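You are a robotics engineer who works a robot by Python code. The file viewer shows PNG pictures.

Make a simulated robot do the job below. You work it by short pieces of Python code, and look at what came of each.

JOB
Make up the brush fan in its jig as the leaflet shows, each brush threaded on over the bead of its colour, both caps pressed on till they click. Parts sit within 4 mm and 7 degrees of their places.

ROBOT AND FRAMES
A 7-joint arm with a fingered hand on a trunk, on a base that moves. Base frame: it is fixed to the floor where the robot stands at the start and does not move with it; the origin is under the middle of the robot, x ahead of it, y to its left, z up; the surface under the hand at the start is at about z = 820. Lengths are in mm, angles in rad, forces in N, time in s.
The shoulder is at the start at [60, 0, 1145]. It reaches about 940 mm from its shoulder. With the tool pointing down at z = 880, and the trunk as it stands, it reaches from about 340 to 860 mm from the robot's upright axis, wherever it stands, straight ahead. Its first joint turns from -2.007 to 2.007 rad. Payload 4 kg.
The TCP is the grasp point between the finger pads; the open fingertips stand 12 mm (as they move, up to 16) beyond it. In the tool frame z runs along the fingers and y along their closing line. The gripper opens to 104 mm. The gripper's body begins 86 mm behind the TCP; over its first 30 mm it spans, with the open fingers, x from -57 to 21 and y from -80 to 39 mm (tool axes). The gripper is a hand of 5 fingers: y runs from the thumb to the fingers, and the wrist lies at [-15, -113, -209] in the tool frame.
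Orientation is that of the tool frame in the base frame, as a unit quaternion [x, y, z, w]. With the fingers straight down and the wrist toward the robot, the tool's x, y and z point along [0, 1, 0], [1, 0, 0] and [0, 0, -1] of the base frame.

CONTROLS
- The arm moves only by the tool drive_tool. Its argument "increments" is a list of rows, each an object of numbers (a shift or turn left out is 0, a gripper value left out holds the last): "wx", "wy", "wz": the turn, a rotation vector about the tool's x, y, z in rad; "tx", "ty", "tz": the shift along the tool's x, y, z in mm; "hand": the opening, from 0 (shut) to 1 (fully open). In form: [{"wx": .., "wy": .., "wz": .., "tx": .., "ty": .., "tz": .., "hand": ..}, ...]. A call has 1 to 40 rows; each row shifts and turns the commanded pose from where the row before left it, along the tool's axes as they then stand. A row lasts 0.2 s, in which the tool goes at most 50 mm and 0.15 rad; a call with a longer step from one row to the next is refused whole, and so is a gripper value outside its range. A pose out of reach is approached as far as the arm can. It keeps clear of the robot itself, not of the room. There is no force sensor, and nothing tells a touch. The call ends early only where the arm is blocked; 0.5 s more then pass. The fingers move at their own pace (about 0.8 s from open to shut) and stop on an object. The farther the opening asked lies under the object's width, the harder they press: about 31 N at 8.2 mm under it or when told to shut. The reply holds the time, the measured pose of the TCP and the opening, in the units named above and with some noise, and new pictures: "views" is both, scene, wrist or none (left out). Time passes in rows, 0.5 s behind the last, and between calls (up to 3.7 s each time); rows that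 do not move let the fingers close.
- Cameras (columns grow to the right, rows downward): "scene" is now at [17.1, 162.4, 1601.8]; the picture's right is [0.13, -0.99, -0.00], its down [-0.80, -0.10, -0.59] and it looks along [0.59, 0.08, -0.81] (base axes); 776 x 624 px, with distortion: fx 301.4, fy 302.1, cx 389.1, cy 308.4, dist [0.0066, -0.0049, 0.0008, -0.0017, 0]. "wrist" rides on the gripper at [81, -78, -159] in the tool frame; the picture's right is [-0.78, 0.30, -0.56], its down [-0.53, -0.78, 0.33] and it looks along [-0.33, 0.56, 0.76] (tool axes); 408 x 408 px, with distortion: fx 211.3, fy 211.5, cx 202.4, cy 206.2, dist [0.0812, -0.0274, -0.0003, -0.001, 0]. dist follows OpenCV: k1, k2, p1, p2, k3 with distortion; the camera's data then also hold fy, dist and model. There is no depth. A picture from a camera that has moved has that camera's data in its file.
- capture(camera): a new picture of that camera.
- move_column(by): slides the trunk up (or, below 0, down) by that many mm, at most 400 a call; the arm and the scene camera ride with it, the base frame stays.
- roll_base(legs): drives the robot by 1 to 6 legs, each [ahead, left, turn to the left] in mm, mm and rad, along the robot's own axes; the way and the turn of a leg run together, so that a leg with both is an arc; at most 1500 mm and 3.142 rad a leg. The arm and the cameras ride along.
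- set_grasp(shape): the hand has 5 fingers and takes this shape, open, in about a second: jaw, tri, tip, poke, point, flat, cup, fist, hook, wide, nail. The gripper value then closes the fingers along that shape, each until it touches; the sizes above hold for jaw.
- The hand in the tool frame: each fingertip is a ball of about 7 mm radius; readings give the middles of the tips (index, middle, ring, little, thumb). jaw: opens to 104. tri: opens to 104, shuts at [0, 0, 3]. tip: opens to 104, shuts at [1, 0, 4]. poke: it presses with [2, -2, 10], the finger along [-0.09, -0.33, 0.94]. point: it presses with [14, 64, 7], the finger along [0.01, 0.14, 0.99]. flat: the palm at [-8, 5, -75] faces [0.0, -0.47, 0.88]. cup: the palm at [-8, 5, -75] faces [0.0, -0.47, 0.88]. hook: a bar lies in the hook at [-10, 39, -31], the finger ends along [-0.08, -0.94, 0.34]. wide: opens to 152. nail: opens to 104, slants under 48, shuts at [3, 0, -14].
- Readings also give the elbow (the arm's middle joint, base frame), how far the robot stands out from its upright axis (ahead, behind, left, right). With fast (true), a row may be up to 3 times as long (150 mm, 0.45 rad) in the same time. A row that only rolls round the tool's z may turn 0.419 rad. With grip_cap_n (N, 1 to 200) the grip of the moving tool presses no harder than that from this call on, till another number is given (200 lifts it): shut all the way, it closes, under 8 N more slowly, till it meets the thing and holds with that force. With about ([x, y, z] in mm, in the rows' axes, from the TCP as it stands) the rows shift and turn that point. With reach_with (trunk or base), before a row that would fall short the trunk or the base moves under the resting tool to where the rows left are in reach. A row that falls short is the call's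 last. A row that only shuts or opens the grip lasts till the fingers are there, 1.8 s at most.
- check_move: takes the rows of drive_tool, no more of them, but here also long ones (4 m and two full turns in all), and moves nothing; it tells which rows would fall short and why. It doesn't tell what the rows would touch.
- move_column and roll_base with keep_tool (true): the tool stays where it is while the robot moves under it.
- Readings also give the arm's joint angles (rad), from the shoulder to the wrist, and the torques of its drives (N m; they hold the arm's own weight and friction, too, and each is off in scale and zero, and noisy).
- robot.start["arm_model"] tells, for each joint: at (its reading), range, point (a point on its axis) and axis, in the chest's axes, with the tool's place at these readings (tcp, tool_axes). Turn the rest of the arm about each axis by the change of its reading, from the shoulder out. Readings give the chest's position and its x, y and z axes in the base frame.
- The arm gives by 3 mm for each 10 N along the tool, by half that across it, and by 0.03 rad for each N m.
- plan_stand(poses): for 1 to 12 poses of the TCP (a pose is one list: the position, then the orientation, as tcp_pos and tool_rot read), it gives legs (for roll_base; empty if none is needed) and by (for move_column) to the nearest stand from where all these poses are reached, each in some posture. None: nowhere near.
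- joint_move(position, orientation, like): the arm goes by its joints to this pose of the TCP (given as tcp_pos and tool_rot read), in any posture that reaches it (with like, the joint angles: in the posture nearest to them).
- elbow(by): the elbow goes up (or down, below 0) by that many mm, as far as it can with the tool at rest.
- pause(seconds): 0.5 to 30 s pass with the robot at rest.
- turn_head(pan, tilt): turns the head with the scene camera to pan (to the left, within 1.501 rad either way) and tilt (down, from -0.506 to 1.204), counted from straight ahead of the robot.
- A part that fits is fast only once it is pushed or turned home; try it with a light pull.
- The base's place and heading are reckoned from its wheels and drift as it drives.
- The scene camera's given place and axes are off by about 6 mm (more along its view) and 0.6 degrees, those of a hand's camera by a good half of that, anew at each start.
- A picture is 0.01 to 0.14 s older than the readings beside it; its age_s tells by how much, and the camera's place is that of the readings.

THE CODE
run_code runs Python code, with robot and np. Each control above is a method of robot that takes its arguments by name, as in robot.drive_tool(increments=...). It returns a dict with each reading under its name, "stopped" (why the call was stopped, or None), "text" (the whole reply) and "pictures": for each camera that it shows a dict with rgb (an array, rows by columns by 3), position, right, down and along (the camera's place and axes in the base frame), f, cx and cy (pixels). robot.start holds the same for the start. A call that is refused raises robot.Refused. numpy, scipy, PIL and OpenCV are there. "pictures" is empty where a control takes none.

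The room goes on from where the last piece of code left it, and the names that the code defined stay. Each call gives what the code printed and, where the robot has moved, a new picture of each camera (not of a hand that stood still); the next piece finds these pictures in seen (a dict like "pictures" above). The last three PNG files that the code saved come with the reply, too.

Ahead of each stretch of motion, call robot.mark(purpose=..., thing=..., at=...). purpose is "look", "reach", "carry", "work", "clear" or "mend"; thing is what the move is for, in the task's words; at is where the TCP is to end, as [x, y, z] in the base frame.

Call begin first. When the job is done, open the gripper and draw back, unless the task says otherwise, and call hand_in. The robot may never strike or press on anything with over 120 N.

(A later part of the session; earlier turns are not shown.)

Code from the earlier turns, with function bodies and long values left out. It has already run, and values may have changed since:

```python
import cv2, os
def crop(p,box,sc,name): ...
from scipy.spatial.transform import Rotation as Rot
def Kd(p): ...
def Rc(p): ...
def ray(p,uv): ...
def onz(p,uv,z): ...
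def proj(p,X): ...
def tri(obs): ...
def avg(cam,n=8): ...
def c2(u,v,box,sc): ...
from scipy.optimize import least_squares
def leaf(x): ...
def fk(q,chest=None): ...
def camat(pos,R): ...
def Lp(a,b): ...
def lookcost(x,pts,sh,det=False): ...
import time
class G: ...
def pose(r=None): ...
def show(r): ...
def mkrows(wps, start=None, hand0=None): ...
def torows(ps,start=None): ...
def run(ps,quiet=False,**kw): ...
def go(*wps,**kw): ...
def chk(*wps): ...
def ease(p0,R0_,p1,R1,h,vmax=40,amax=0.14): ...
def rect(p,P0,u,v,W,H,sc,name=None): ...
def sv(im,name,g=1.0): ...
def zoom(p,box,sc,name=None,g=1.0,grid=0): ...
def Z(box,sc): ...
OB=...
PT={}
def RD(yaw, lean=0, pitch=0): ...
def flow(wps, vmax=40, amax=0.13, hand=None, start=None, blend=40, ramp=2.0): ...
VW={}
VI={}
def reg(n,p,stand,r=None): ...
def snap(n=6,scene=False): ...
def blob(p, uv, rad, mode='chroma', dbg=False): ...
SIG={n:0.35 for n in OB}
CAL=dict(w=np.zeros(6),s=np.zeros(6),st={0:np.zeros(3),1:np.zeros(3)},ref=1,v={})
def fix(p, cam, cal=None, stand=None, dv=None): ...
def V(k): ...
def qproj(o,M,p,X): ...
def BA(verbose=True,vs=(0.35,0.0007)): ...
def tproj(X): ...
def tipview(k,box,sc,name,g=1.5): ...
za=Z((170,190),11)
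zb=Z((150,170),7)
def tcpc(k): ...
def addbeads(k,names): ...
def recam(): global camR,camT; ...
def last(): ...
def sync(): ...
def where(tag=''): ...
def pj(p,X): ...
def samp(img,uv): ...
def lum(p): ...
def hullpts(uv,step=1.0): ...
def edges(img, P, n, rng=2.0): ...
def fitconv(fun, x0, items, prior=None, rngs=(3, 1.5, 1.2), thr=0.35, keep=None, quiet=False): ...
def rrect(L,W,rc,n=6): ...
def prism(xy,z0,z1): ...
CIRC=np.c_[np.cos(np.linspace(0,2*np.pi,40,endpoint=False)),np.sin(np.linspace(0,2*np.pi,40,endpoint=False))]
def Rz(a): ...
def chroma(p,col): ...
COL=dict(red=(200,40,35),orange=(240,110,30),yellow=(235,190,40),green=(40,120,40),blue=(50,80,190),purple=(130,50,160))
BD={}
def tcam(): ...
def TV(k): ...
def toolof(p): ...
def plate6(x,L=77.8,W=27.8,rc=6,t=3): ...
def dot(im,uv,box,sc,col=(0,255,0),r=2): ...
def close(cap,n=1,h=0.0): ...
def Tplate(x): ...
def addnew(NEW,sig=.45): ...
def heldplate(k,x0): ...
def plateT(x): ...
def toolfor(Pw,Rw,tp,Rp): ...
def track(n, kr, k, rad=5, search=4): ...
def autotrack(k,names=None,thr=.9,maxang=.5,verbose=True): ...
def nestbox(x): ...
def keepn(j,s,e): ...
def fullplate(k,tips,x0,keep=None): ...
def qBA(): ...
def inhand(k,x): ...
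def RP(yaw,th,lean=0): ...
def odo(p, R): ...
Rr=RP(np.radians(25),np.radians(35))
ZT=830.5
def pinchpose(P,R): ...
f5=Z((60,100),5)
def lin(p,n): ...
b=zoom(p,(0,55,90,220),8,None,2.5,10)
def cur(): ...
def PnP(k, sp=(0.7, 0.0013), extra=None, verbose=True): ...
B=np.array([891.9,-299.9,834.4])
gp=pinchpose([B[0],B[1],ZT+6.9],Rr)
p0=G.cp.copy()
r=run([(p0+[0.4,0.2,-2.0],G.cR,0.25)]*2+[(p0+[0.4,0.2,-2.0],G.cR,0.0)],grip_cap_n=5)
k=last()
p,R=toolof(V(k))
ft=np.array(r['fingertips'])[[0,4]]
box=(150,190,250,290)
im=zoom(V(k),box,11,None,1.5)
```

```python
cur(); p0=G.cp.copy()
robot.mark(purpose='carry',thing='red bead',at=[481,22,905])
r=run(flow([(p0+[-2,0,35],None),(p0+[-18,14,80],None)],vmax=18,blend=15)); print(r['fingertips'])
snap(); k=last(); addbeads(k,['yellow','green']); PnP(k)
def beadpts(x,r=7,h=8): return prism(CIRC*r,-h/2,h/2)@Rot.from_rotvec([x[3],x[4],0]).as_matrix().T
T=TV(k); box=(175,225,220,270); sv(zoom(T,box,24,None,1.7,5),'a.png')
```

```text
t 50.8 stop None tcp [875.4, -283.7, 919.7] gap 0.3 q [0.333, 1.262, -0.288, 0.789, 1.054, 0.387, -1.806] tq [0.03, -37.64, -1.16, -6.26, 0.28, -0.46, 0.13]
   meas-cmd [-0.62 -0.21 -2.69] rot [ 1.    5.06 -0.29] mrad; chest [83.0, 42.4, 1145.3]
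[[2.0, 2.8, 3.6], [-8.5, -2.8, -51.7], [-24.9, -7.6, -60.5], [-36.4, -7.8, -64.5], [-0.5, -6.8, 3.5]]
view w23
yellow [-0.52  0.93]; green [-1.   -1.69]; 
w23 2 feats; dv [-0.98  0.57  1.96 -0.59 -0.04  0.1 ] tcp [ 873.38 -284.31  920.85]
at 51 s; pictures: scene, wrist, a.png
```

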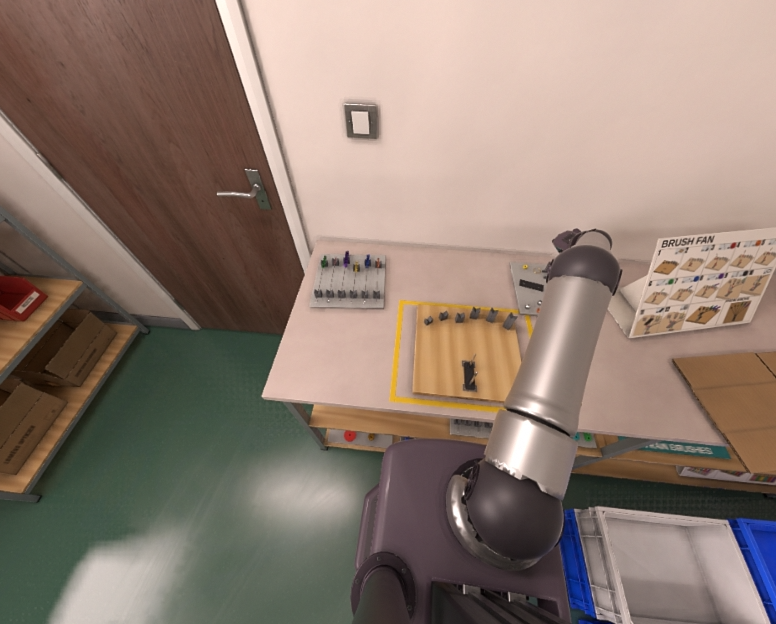

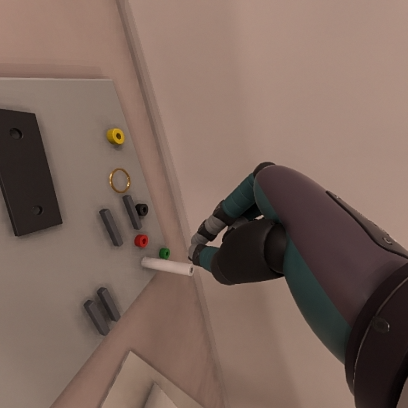

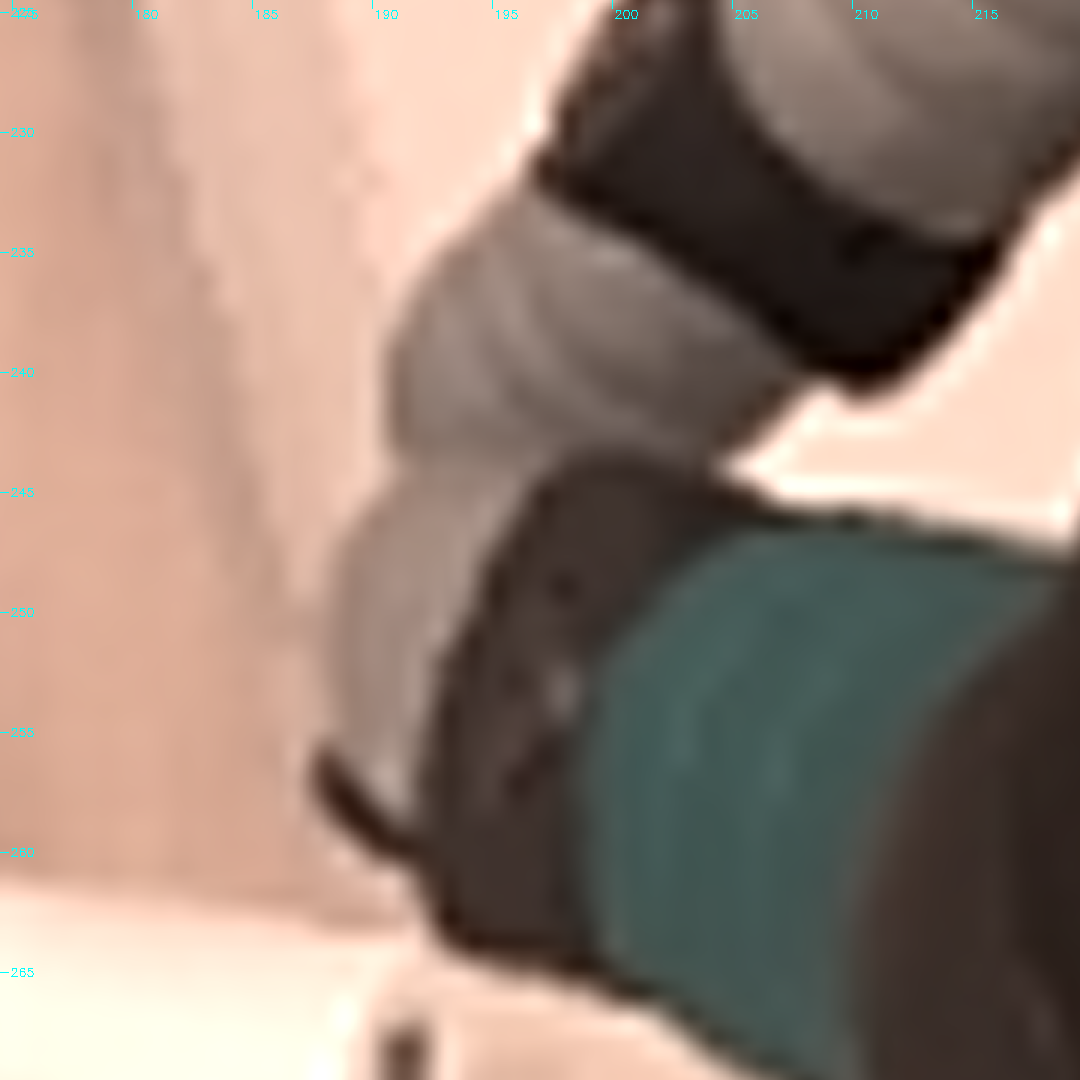

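```python
OB['red0']=OB.pop('red'); PT['red0']=PT['red'].copy(); SIG['red0']=.15; COL['red0']=COL['red']
p=V('w23'); uv=blob(p,(141.5,241),10); uv=blob(p,uv,10); B=onz(p,uv,834.4); print(B)
robot.mark(purpose='mend',thing='red bead',at=[B[0],B[1],835])
r=robot.set_grasp(shape='nail'); G.last=r; G.hand=1.0; print(r['fingertips'],r['finger_gap'])
cur()
r=run([(G.cp,G.cR,0.24)]*2+flow([(np.array([B[0]-2,B[1]+2,890]),G.cR)],vmax=10,hand=0.24)); print(r['fingertips'])
snap(scene=True); k=last(); addbeads(k,['yellow']); PnP(k)
tipview(k,(160,180,270,310),9,'a.png',1.7); 
```

```text
[ 889.18 -301.54  834.4 ]
[[-0.2, 53.1, 4.2], [-8.5, -3.9, -47.1], [-25.0, -6.9, -56.6], [-36.4, -8.3, -64.0], [-0.2, -57.1, 1.6]] 95.6
t 55.4 stop None tcp [889.3, -297.1, 888.0] gap 24.5 q [0.358, 1.398, -0.326, 0.607, 1.025, 0.424, -1.724] tq [0.42, -37.84, -1.09, -6.72, 0.29, -0.54, 0.13]
   meas-cmd [ 2.12  2.44 -2.  ] rot [-1.3  -0.54 -1.11] mrad; chest [83.1, 42.4, 1145.3]
[[2.9, 19.8, -12.8], [-8.5, -3.9, -47.1], [-25.5, -6.8, -54.9], [-36.2, -7.8, -61.7], [2.3, -21.4, -14.8]]
view w24
yellow [-1.23 -0.56]; 
w24 1 feats; dv [ 0.44 -0.45  0.47  0.06 -0.53 -0.6 ] tcp [ 889.1  -299.05  888.75]
at 55 s; pictures: scene, wrist, a.png
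```

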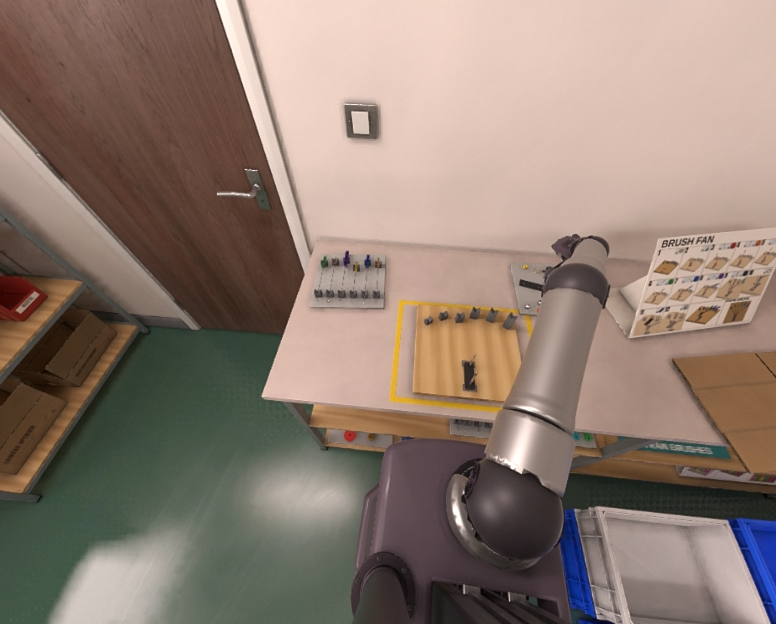

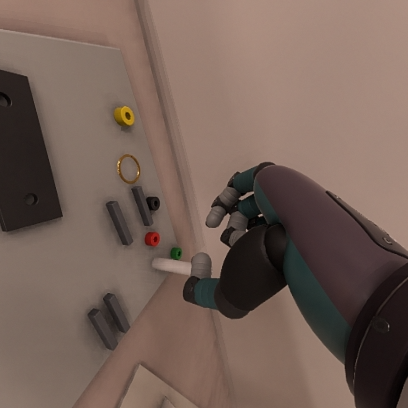

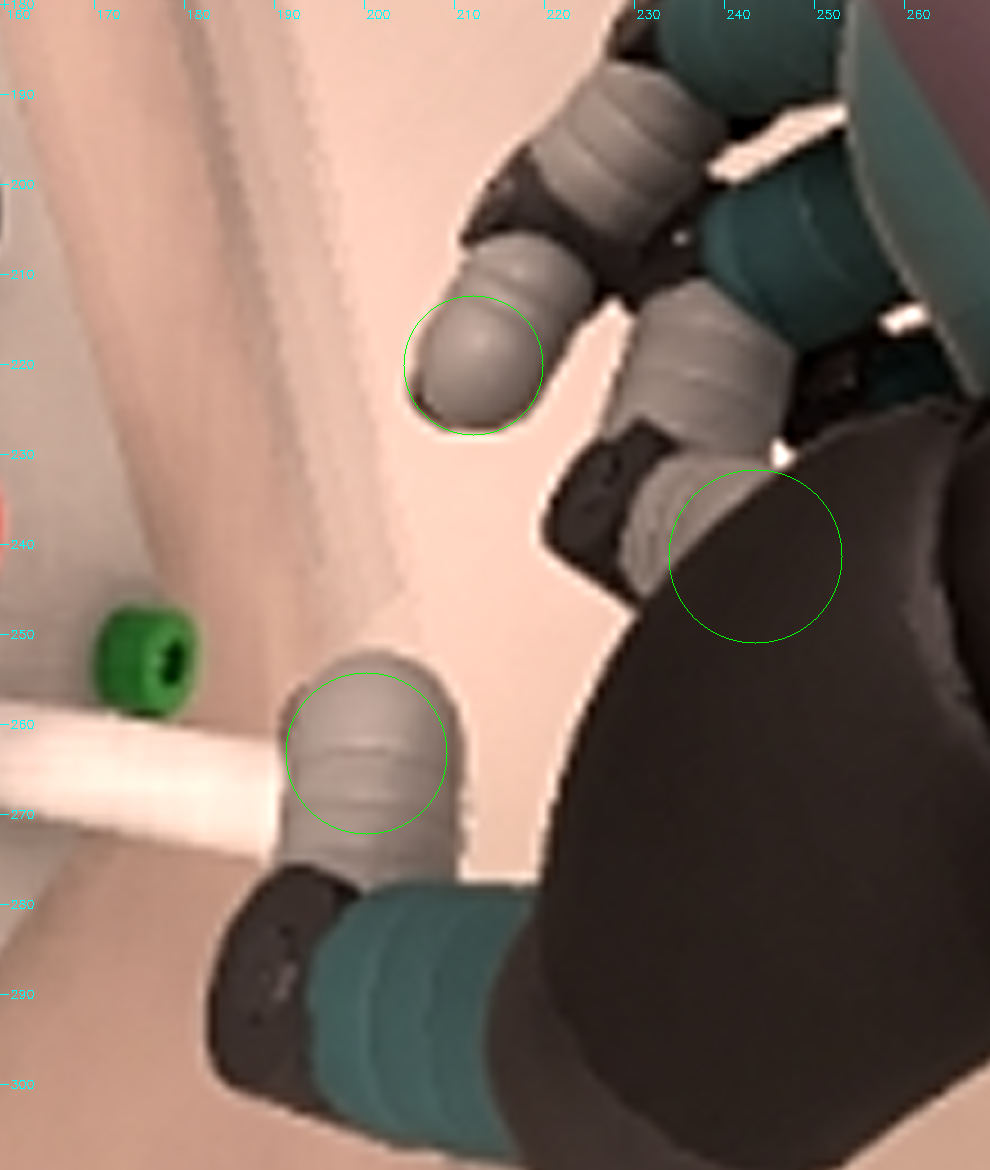

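```python
def onx(uv,x):
    t=tcam(); v=ray(t,uv)[0]; return t['position']+v*(x-t['position'][0])/v[0]
g=Z((160,180),9)
print('nail idx DIP',onx(g(503,187),10.5),'thumb IP',onx(g(280,975),12),'idx nail corner',[onx(g(412,400),x) for x in(5,7,9)])
print('tip: thumb IP',onx(Z((175,225),24)(545,690),9.5),'nail corner',[onx(Z((175,225),24)(318,762),x) for x in(3,4.5,6)],VI['w23']['r']['fingertips'][4])
print('tip .3: thumb IP',onx(za(250,900),10),'nail corner',[onx(za(130,935),x) for x in(4,5.5,7)],VI['w4']['r']['fingertips'][4], 'idx DIP',onx(za(440,205),7.5),VI['w4']['r']['fingertips'][0])
print('open: thumb IP',onx(zb(225,935),10),'nail corner',[onx(zb(108,1100),x) for x in(4,5.5,7)],VI['w3']['r']['fingertips'][4])
a=zoom(VW['w24'],(195,190,235,235),20,None,2.0,5); b=zoom(VW['w21'],(175,250,215,295),20,None,2.6,5); sv(np.hstack([a,b]),'a.png')
zoom(VW['s24'],(535,215,605,275),16,'b.png',1.6);
```

```text
nail idx DIP [ 10.5   33.36 -21.65] thumb IP [ 12.   -45.   -30.28] idx nail corner [array([ 5.  , 16.19, -6.84]), array([  7.  ,  13.68, -10.82]), array([  9.  ,  11.16, -14.81])]
tip: thumb IP [  9.5  -17.36 -18.77] nail corner [array([  3.  , -11.8 ,   9.52]), array([  4.5 , -13.09,   6.29]), array([  6.  , -14.38,   3.06])] [-0.5, -6.8, 3.5]
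tip .3: thumb IP [ 10.   -32.19 -21.34] nail corner [array([  4.  , -29.16,   7.07]), array([  5.5 , -30.12,   3.85]), array([  7.  , -31.08,   0.62])] [0.5, -23.7, 2.6] idx DIP [ 7.5  31.57 -9.52] [-0.2, 22.8, 3.7]
open: thumb IP [ 10.   -53.55 -21.25] nail corner [array([  4.  , -67.16,   3.35]), array([  5.5 , -67.38,   0.2 ]), array([  7.  , -67.59,  -2.95])] [0.2, -59.6, 1.6]
at 55 s; pictures: a.png, b.png
```

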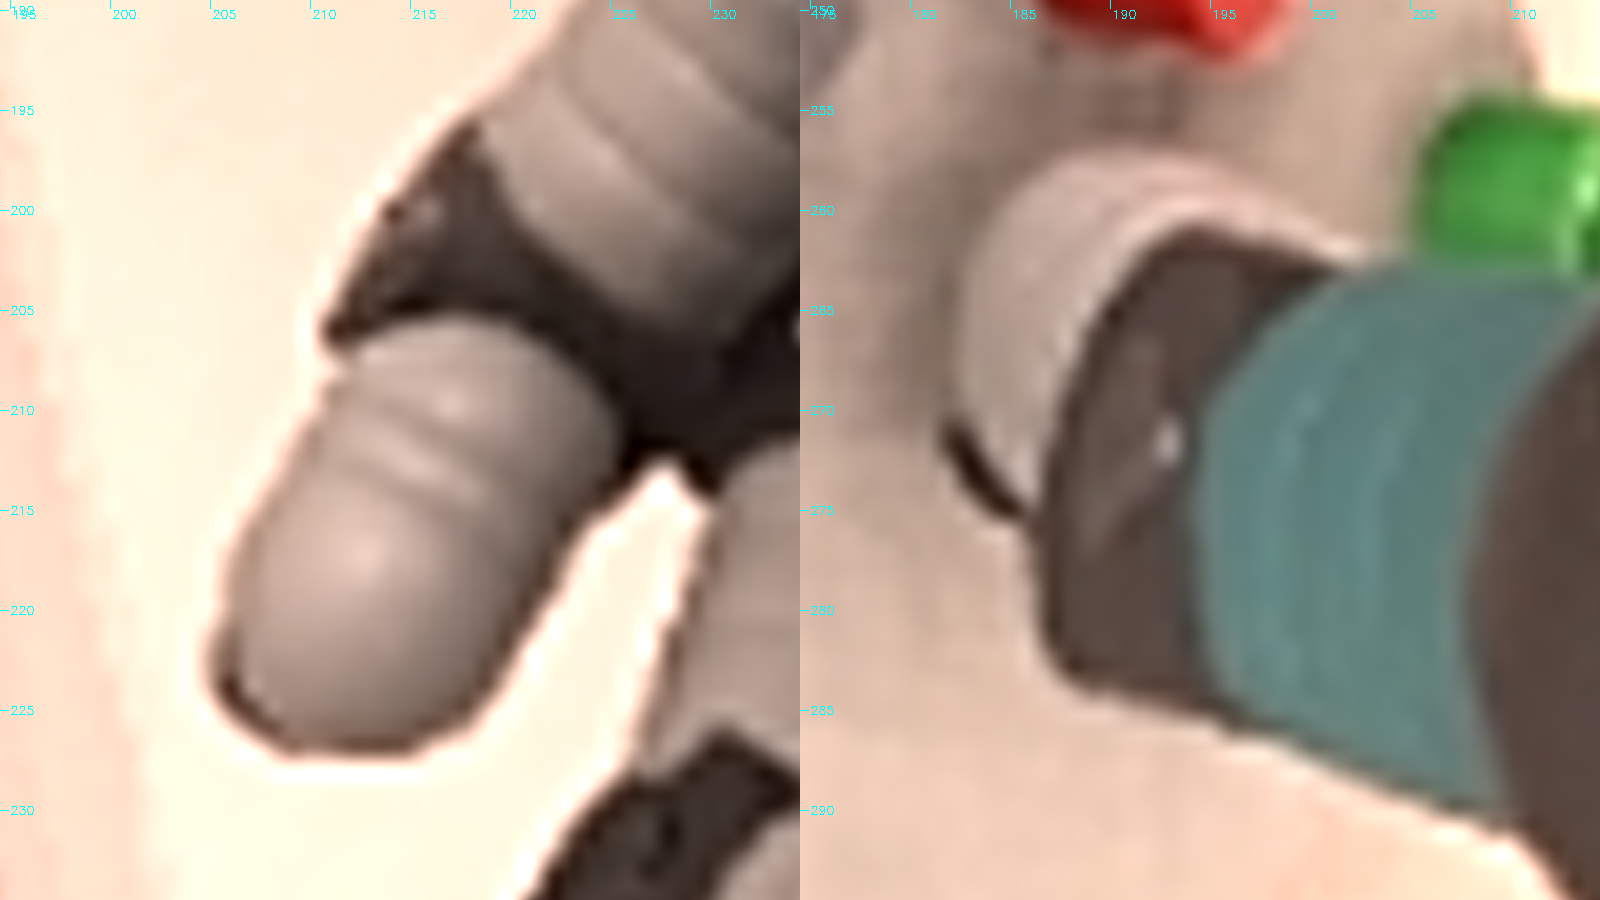

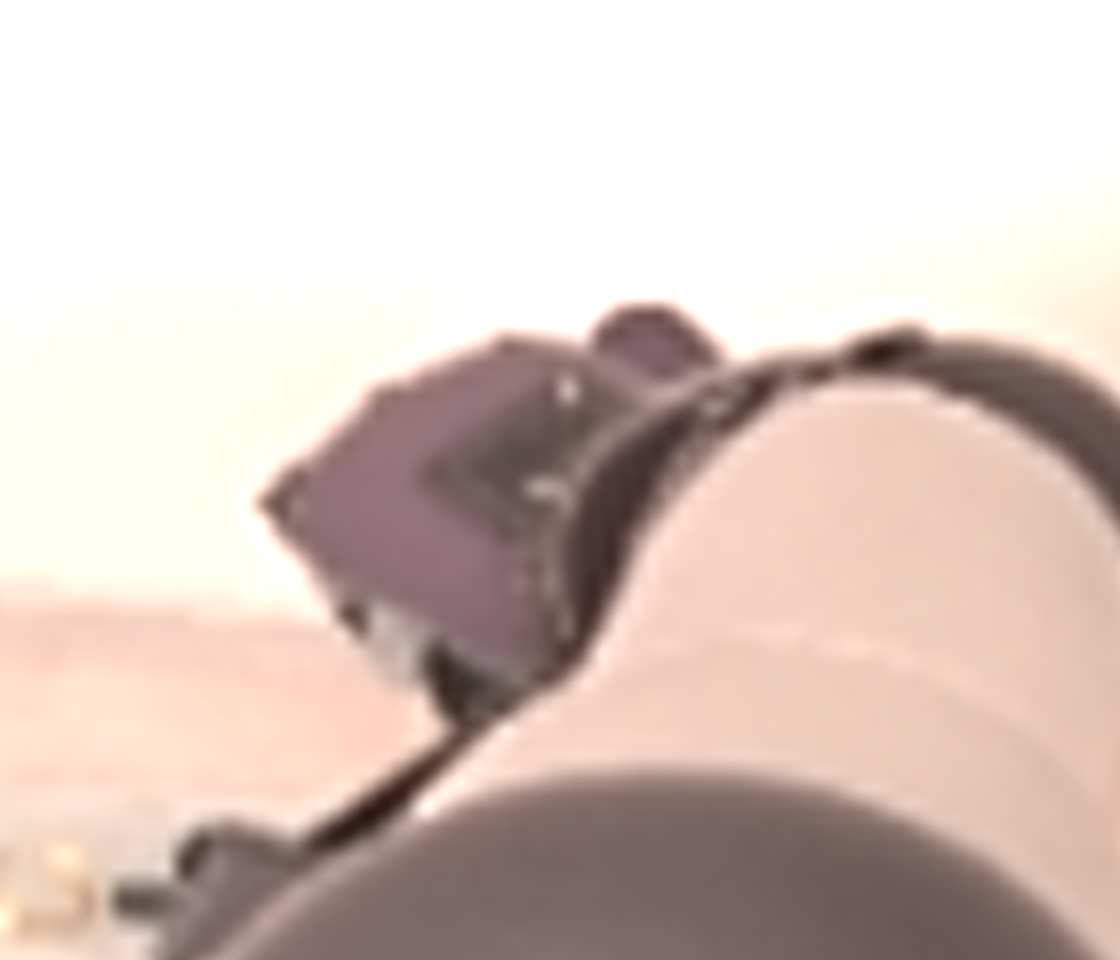

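```python
f24=None
def findbead(n,k,guess):
    p=V(k); x=fitconv(lambda x,j:[prism(CIRC*6.9,-3.9,3.9)+[x[0],x[1],834.4]],guess[:2],[(p,[lin(p,n)])],rngs=(4,2.5,1.2),quiet=True); return np.r_[x,834.4]
def beadres(n,k):
    # edge residuals of a standing bead, for PnP
    p=V(k); b=findbead(n,k,PT[n]); return pj(p,b)[0]
for k in ['w20','w21','w22','w23','w24']:
    OB['yellow'][k]=beadres('yellow',k)
for k in ['w23','w24']: OB['green'][k]=beadres('green',k)
zz=Z((0,0),1)
for k in ['w23','w24']: autotrack(k,['ring','black'],maxang=.7)
qBA()
for k in ['w20','w21','w22','w23','w24']: print(k,toolof(V(k))[0],CAL['v'][k]*[1,1,1,1e3,1e3,1e3])
print(PT['yellow'],PT['green'])
Bs=[findbead('red',k,B) for k in ['w23','w24']]; print(Bs); B=np.mean(Bs,0)
```

```text
w23 [('black', 0.92, array([-0.4,  0.8]))]
w24 [('ring', 0.93, array([-0. , -0.5])), ('black', 0.92, array([-0.4, -0.7]))]
w20 [ 889.26 -297.53  874.18] [-0.62  0.61 -0.38  0.39  0.45  0.1 ]
w21 [ 890.87 -297.5   841.07] [ 0.15  0.58  0.27  0.17 -0.18  0.27]
w22 [ 893.48 -296.64  841.45] [ 0.47 -0.93  0.8  -0.24 -0.49 -0.4 ]
w23 [ 873.92 -283.05  919.36] [-0.19  0.94  0.51 -0.03 -0.2   0.44]
w24 [ 887.9  -298.08  888.8 ] [-0.43 -0.3   0.59  0.13 -0.06 -0.54]
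[ 902.04 -187.71  832.58] [ 920.21 -341.88  833.02]
[array([ 888.41, -299.33,  834.4 ]), array([ 888.8 , -299.31,  834.4 ])]
at 55 s; pictures: none, as the robot has not moved
```

```python
cur(); NP=np.array([2.6,-0.8,-9.5]); NB=np.array([2.6,-0.8,-13.8])
def nailpose(P,R,hball):
    q=np.array(P,float)-R@NP; q[2]=hball-(R@NB)[2]; return q
gp=nailpose(B,Rr,ZT+7.3); print(gp)
r=run(flow([(gp+[0,0,25],Rr),(gp,Rr)],vmax=11,blend=8)); print(r['fingertips'])
snap(); k=last(); OB['yellow'][k]=beadres('yellow',k); autotrack(k,['ring','black'],maxang=.7); PnP(k)
p,R=toolof(V(k)); ft=np.array(r['fingertips'])[[0,4]]; print('tips',p+ft@R.T,'NP',p+R@NP,'bead',findbead('red',k,B))
box=(160,190,260,310); im=zoom(V(k),box,10,None,1.9); dot(im,pj(V(k),prism(CIRC*7,-4,4)+B),box,10,r=1); sv(im,'a.png')
```

```text
[ 892.53 -305.85  827.99]
t 57.4 stop None tcp [893.0, -304.6, 828.6] gap 24.5 q [0.387, 1.574, -0.342, 0.417, 0.995, 0.412, -1.656] tq [0.4, -38.04, -0.29, -6.59, 0.33, -0.75, -0.01]
   meas-cmd [0.47 1.25 0.61] rot [-3.43  2.61 -3.74] mrad; chest [83.2, 42.3, 1145.3]
[[2.9, 19.8, -12.8], [-8.5, -3.9, -47.1], [-25.5, -6.8, -54.9], [-36.2, -7.8, -61.7], [2.3, -21.4, -14.8]]
view w25
w25 []
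w25 1 feats; dv [ 0.43  1.44  0.54  0.27 -0.55  0.55] tcp [ 891.26 -305.59  829.11]
tips [[ 905.22 -288.46  837.82]
 [ 867.52 -305.07  839.99]] NP [ 887.39 -299.02  835.39] bead [ 886.3  -299.19  834.4 ]
at 57 s; pictures: scene, wrist, a.png
```

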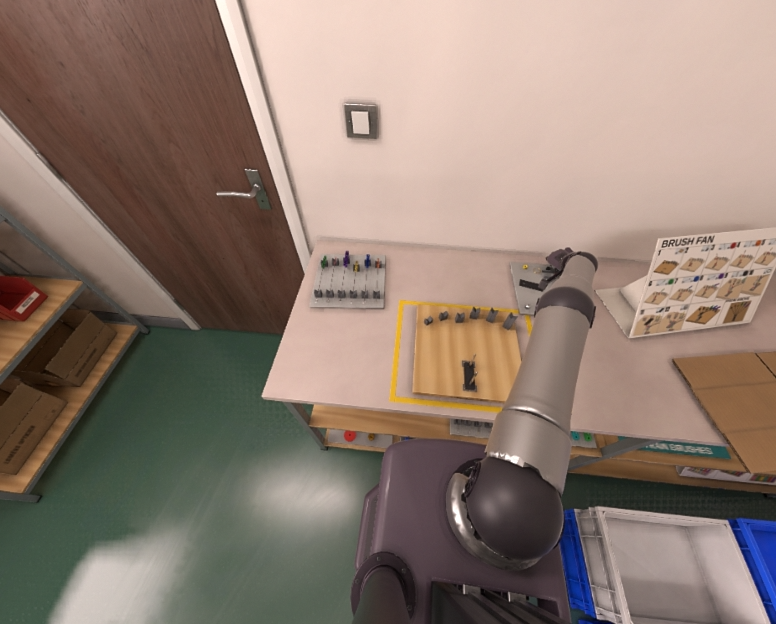

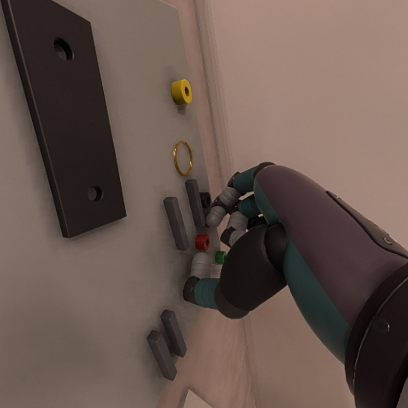

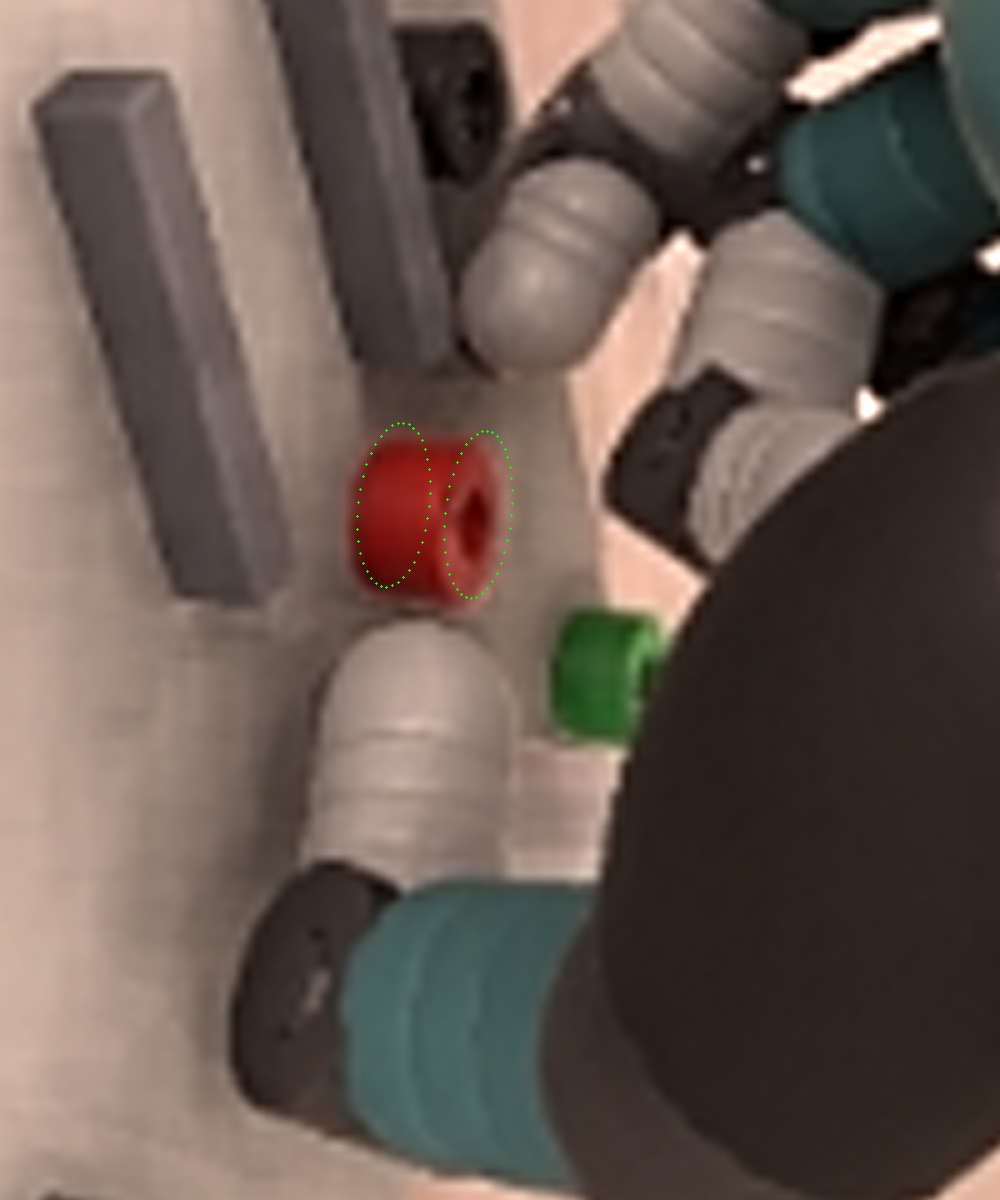

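```python
def prior0(k):
    if VI[k]['r'] is None: return np.zeros(6)
    pr,Rr_=pose(VI[k]['r']); pc,Rk=tcpc(k); t=tcam()['position']
    return np.r_[((pr+Rr_@t)-(pc+Rk@t))*.35,Rot.from_matrix(Rr_@Rk.T).as_rotvec()*.2]
def handmask(k,e):
    # True where a pixel is clear of the hand
    ft=VI[k]['r']['fingertips']; ok=np.ones(len(e),bool)
    a=tproj(ft[0])[0]; b=tproj(ft[4])[0]
    def seg(p,q,r):
        p=np.array(p,float);q=np.array(q,float); t=np.clip((e-p)@(q-p)/((q-p)@(q-p)),0,1); return np.linalg.norm(e-p-t[:,None]*(q-p),axis=1)>r
    return seg(a,(232,190),11)&seg(b,(197,290),13)&seg((197,290),(240,285),17)&~((e[:,0]>218)&(e[:,1]>160))
def EBA(par,objs,views,free=None,rngs=(2.5,1.3,1.0),sp=(0.7,0.0013),usepts=1.0,verbose=True):
    # par: name->(value,sigma); objs: (fun(P)->3D points, image fun, views, keep fun or None)
    names=list(par); x0=np.array([par[n][0] for n in names],float); sg=np.array([par[n][1] for n in names],float); nP=len(names)
    m0=np.concatenate([prior0(k) for k in views]); sv_=np.tile(np.repeat(sp,3),len(views))
    x=np.r_[x0,np.concatenate([CAL['v'].get(k,np.zeros(6)) for k in views])]
    base={k:fix(VW[k],k[0],stand=VI[k]['stand']) for k in views}; M0={k:Rc(base[k]) for k in views}
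    IM={(i,k):o[1](VW[k]) for i,o in enumerate(objs) for k in o[2] if k in views}
    pts={k:[n for n in OB if k in OB[n] and len(OB[n])>=3 and n not in COL] for k in views}
    def cam(x,j):
        k=views[j]; dv=x[nP+6*j:nP+6*j+6]; q=dict(base[k]); q['position']=base[k]['position']+dv[:3]; q['right'],q['down'],q['along']=(cv2.Rodrigues(dv[3:])[0]@M0[k]).T; return q
    for rg in rngs:
        P=dict(zip(names,x)); E=[]
        for (i,k),im in IM.items():
            j=views.index(k); c=cam(x,j); X=objs[i][0](P)
            if ((X-c['position'])@c['along']).min()<15: continue
            Q,n=hullpts(pj(c,X),1.5); e,g=edges(im,Q,n,rg); ok=(g>max(.4*np.percentile(g,80),1e-6))
            if k[0]=='w': ok&=handmask(k,e)
            if objs[i][3] is not None: ok&=objs[i][3](k,c,e)
            if ok.sum()>3: E.append((i,j,e[ok],n[ok],max(1,np.sqrt(ok.sum()/25))))
        def f(x):
            P=dict(zip(names,x)); cs=[cam(x,j) for j in range(len(views))]; F={i:objs[i][0](P) for i in {q[0] for q in E}}
            r=[((e*n).sum(1)-(n@pj(cs[j],F[i]).T).max(1)-P.get('bias',0))/(.3*w) for i,j,e,n,w in E]
            if usepts:
                for j,k in enumerate(views):
                    if pts[k]: r.append((pj(cs[j],[PT[n] for n in pts[k]])-[OB[n][k] for n in pts[k]]).ravel()*usepts)
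            return np.concatenate(r+[(x[:nP]-x0)/sg*1.5,(x[nP:]-m0)/sv_*1.5])
        r=least_squares(f,x,loss='soft_l1',f_scale=1.5,x_scale=np.r_[sg,sv_],max_nfev=12); x=r.x
    for j,k in enumerate(views): CAL['v'][k]=x[nP+6*j:nP+6*j+6].copy()
    P=dict(zip(names,x)); G.EE=E
    if verbose:
        print({n:round(float(v),3) for n,v in P.items()})
        for k in views: print(k,'dv',CAL['v'][k]*[1,1,1,1e3,1e3,1e3],toolof(V(k))[0] if k[0]=='w' else '')
    return P
def boxo(x,y,yaw,L,W,z0,z1,rc=.3): return prism(rrect(L,W,rc,2),z0,z1)@Rz(yaw).T+[x,y,0]
BEV=np.r_[prism(CIRC[::2]*6.5,0,8),prism(CIRC[::2]*7,.5,7.5)]
def beado(n): return lambda P:BEV*[P['r']/7,P['r']/7,P['h']/8]+[P[n+'x'],P[n+'y'],P['zt']]
p=V('w20'); print(onz(p,[f5(298,535),f5(348,522),f5(425,727),f5(418,455),f5(461,440),f5(521,628)],835.5))
par=dict(zt=(830.4,3),bias=(0,.3),r=(7,.5),h=(8,.7),tx=(818,3),ty=(-198.4,3),ta=(1.42,.05),tL=(77.8,2),tW=(27,3),tt=(3,1))
for n,q in dict(yellow=PT['yellow'],blue=PT['blue'],purple=PT['purple'],orange=PT['orange'],red0=PT['red0'],red=B,green=PT['green']).items(): par[n+'x']=(q[0],4); par[n+'y']=(q[1],4)
vs_=['w2','w5','w6','w8','w9','w20','w21','w22','w23','w24','w25']
objs=[(lambda P:boxo(P['tx'],P['ty'],P['ta'],P['tL'],P['tW'],P['zt'],P['zt']+P['tt']),lambda p:-lum(p),vs_,None),
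(beado('yellow'),lambda p:lin(p,'yellow'),vs_,None),(beado('red0'),lambda p:lin(p,'red'),['w2','w5','w6','w8','w20','w21'],None),(beado('red'),lambda p:lin(p,'red'),['w23','w24','w25'],None),
(beado('green'),lambda p:lin(p,'green'),['w2','w23','w24'],None)]+[(beado(n),lambda p,n=n:lin(p,n),['w2','w5','w6','w8','w9'][n=='orange':],None) for n in['blue','purple','orange']]
t0=time.time(); PT_=EBA(par,objs,vs_,usepts=0); print(time.time()-t0)
p,R=toolof(V('w25')); print('tips',p+ft@R.T,'NP',p+R@NP)
```

```text
[[ 854.03 -243.94  835.5 ]
 [ 863.41 -246.42  835.5 ]
 [ 864.41 -285.44  835.5 ]
 [ 881.98 -243.11  835.5 ]
 [ 893.16 -244.93  835.5 ]
 [ 894.46 -284.2   835.5 ]]
{'zt': 828.754, 'bias': 0.029, 'r': 6.95, 'h': 8.246, 'tx': 818.397, 'ty': -198.536, 'ta': 1.423, 'tL': 76.982, 'tW': 25.676, 'tt': 4.756, 'yellowx': 901.695, 'yellowy': -188.269, 'bluex': 723.88, 'bluey': -258.437, 'purplex': 715.302, 'purpley': -298.9, 'orangex': 712.408, 'orangey': -206.941, 'red0x': 892.174, 'red0y': -300.229, 'redx': 889.652, 'redy': -301.284, 'greenx': 919.938, 'greeny': -342.679}
w2 dv [-0.51 -0.11  0.01  0.09 -0.13  0.31] [ 704.85 -554.38 1145.93]
w5 dv [-0.02  0.49 -0.1  -0.46  0.02  1.9 ] [ 766.36 -303.38  934.5 ]
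w6 dv [ 0.64  0.99  0.11 -0.06 -0.7  -0.43] [ 769.43 -303.89  902.23]
w8 dv [-0.15  0.03 -1.69  0.04  0.01 -1.07] [ 796.25 -303.66  927.9 ]
w9 dv [ 0.3  -0.99 -1.11 -0.27 -0.68  1.53] [ 797.73 -302.21  900.34]
w20 dv [-0.53 -0.06 -0.41  0.99  0.6  -0.  ] [ 889.32 -298.17  874.06]
w21 dv [-0.09  0.19  0.35 -0.6  -0.98  0.36] [ 890.7  -297.93  841.34]
w22 dv [ 0.14 -1.52  1.07  0.58 -0.64 -0.81] [ 893.12 -297.22  841.65]
w23 dv [-0.03  0.26  0.4  -0.26  0.32 -0.03] [ 873.99 -283.81  919.21]
w24 dv [-0.72 -0.78  0.73  0.78 -0.24 -2.62] [ 887.39 -298.79  888.88]
w25 dv [ 0.45  0.96  0.23  0.04 -3.73  0.72] [ 891.55 -306.07  829.25]
7.147598505020142
tips [[ 905.49 -288.93  838.  ]
 [ 867.78 -305.54  840.06]] NP [ 887.66 -299.49  835.52]
at 57 s; pictures: none, as the robot has not moved
```

```python
ZT=829.0; B=np.array([PT_['redx'],PT_['redy'],ZT+4])
for n in ['yellow','blue','purple','orange','green','red0']: PT[n]=np.array([PT_[n+'x'],PT_[n+'y'],ZT+4])
cur(); p0=G.cp.copy(); d=np.array([1.6,-1.3,0])
r=go((p0+d+[0,0,-.5],None,None,3),(p0+d+[0,0,-3.0],None,None,2)); print(r['fingertips'])
snap(); k=last()
def fixedpar(P,free=()): return {n:(v,4 if n in free else 1e-3) for n,v in P.items()}
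def trayobjs(k,beads): return [(lambda P:boxo(P['tx'],P['ty'],P['ta'],P['tL'],P['tW'],P['zt'],P['zt']+P['tt']),lambda p:-lum(p),[k],None)]+[(beado(n),lambda p,n=n:lin(p,n),[k],None) for n in beads]
CAL['v'][k]=CAL['v']['w25']*.5
EBA(fixedpar(PT_),trayobjs(k,['yellow','red']),[k],usepts=0,verbose=False,rngs=(4,2,1.2))
p,R=toolof(V(k)); ft=np.array(r['fingertips'])[[0,4]]; print(p,'tips',p+ft@R.T,'NP',p+R@NP,B)
box=(160,190,260,310); im=zoom(V(k),box,10,None,1.9); dot(im,pj(V(k),prism(CIRC*7,-4,4)+B),box,10,r=1); sv(im,'a.png')
```

```text
t 58.3 stop None tcp [894.4, -306.9, 826.8] gap 24.7 q [0.393, 1.595, -0.358, 0.379, 0.984, 0.424, -1.627] tq [0.56, -35.31, -0.72, -5.66, 0.14, -0.45, 0.13]
   meas-cmd [1.25 0.47 0.55] rot [-0.12  0.43  0.29] mrad; chest [82.7, 42.5, 1145.4]
[[1.9, 19.2, -14.6], [-8.5, -3.9, -47.1], [-25.5, -6.8, -54.9], [-36.2, -7.8, -61.7], [2.3, -21.4, -14.8]]
view w26
[ 893.46 -307.63  827.5 ] tips [[ 906.79 -290.57  838.31]
 [ 869.69 -307.07  838.32]] NP [ 889.58 -301.05  833.77] [ 889.65 -301.28  833.  ]
at 58 s; pictures: scene, wrist, a.png
```

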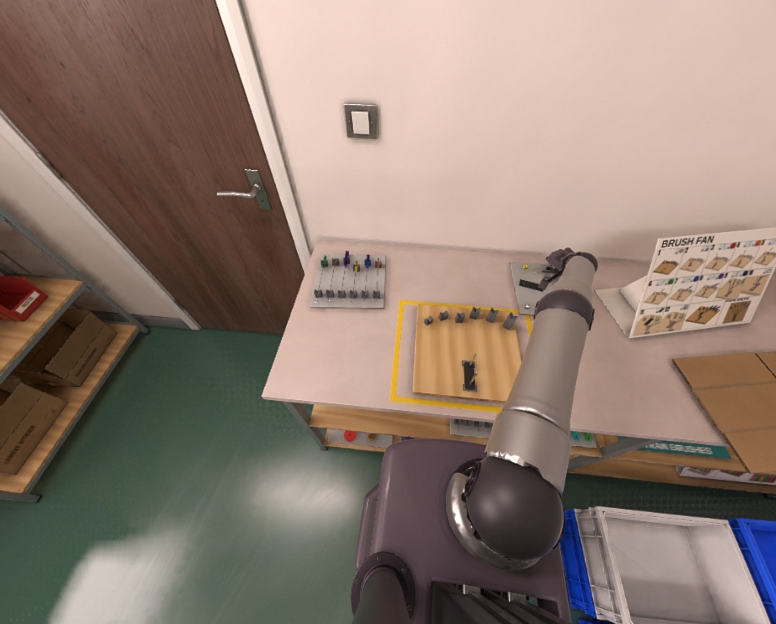

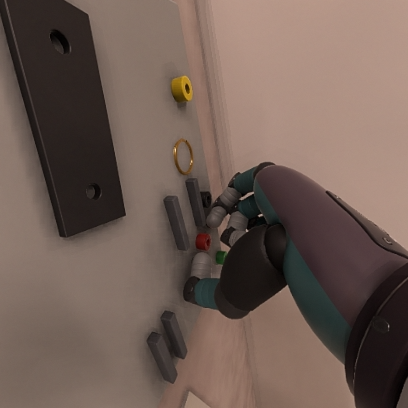

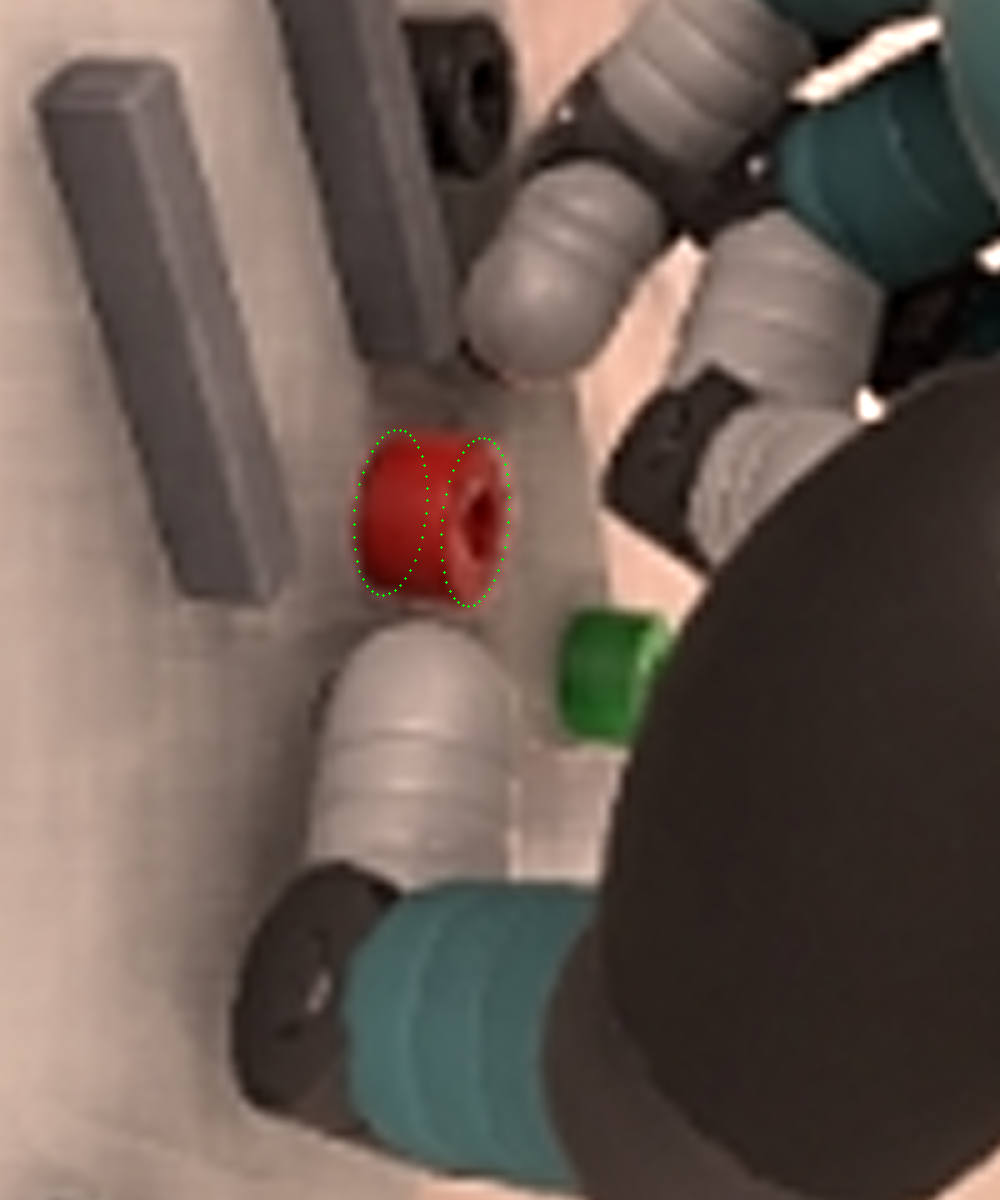

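```python
cur(); p0=G.cp.copy()
r=run([(p0+[0,0,-1.0],G.cR,0.24),(p0+[0,0,-1.0],G.cR,0.0)],grip_cap_n=5); print(r['fingertips'])
snap(); k=last(); CAL['v'][k]=CAL['v']['w26']*.5
EBA(fixedpar(PT_),trayobjs(k,['yellow']),[k],usepts=0,verbose=False,rngs=(4,2,1.2))
p,R=toolof(V(k)); ft=np.array(r['fingertips'])[[0,4]]; print(p,'tips',p+ft@R.T)
box=(175,205,245,285); im=zoom(V(k),box,14,None,1.9); dot(im,pj(V(k),prism(CIRC*7,-4,4)+B),box,14,r=1); sv(im,'a.png')
```

```text
t 59.2 stop None tcp [897.0, -305.3, 827.9] gap 11.3 q [0.393, 1.599, -0.36, 0.37, 0.983, 0.426, -1.621] tq [0.79, -32.03, -0.74, -4.1, -0.04, -0.09, 0.14]
   meas-cmd [3.54 2.33 1.4 ] rot [-0.54 -2.73  2.83] mrad; chest [82.6, 42.6, 1145.4]
[[2.7, 10.5, -13.8], [-8.5, -3.9, -47.1], [-25.5, -6.8, -54.9], [-36.2, -7.8, -61.7], [1.5, -14.3, -14.8]]
view w27
[ 895.25 -307.35  827.29] tips [[ 900.58 -293.75  837.01]
 [ 878.23 -304.5   838.6 ]]
at 59 s; pictures: scene, wrist, a.png
```

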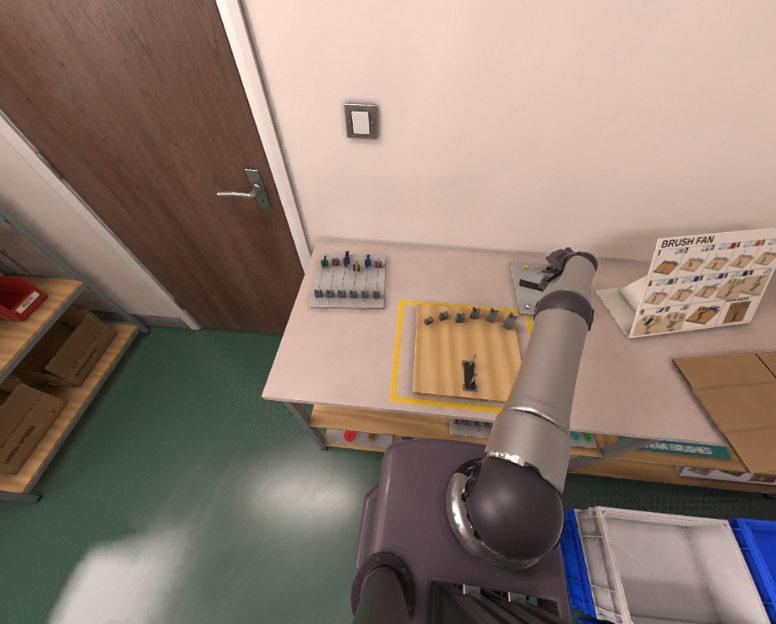

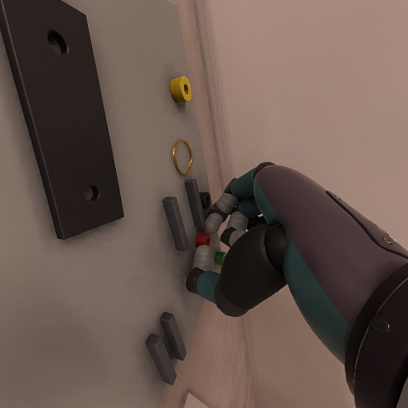

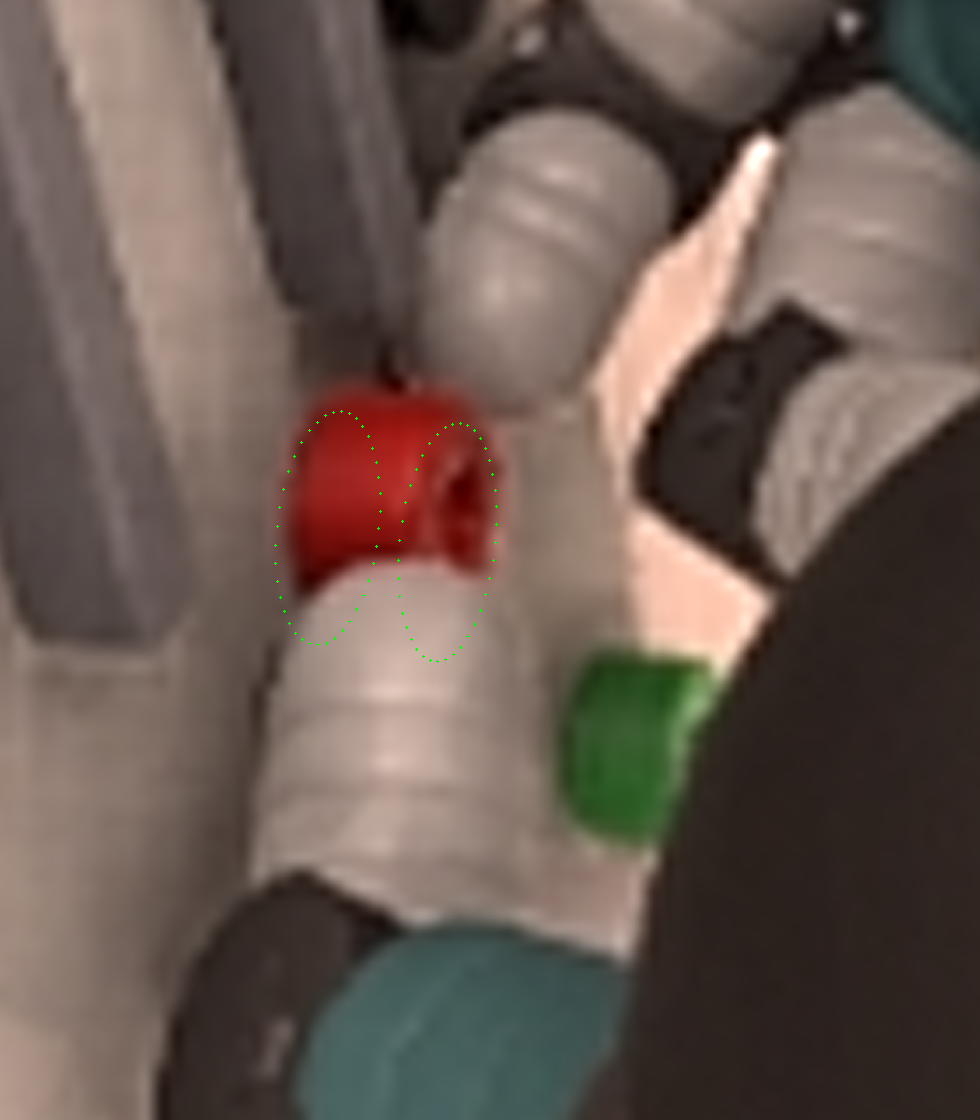

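```python
cur(); p0=G.cp.copy()
r=go((p0+[0,0,24],None,None,8)); print(r['fingertips'])
snap(); k=last()
box=(160,205,245,285); im=zoom(V(k),box,13,None,1.9); sv(im,'a.png')
```

```text
t 60.3 stop None tcp [894.7, -307.9, 847.6] gap 9.0 q [0.386, 1.538, -0.347, 0.436, 0.979, 0.431, -1.637] tq [-0.02, -39.26, -0.74, -6.33, 0.25, -0.6, 0.13]
   meas-cmd [-0.55 -0.55 -3.69] rot [-4.88 -1.64 -0.93] mrad; chest [83.1, 42.3, 1145.3]
[[4.4, 10.8, -13.5], [-7.2, -3.2, -53.4], [-24.9, -5.9, -61.4], [-35.4, -6.4, -66.4], [3.3, -14.4, -15.0]]
view w28
at 60 s; pictures: scene, wrist, a.png
```

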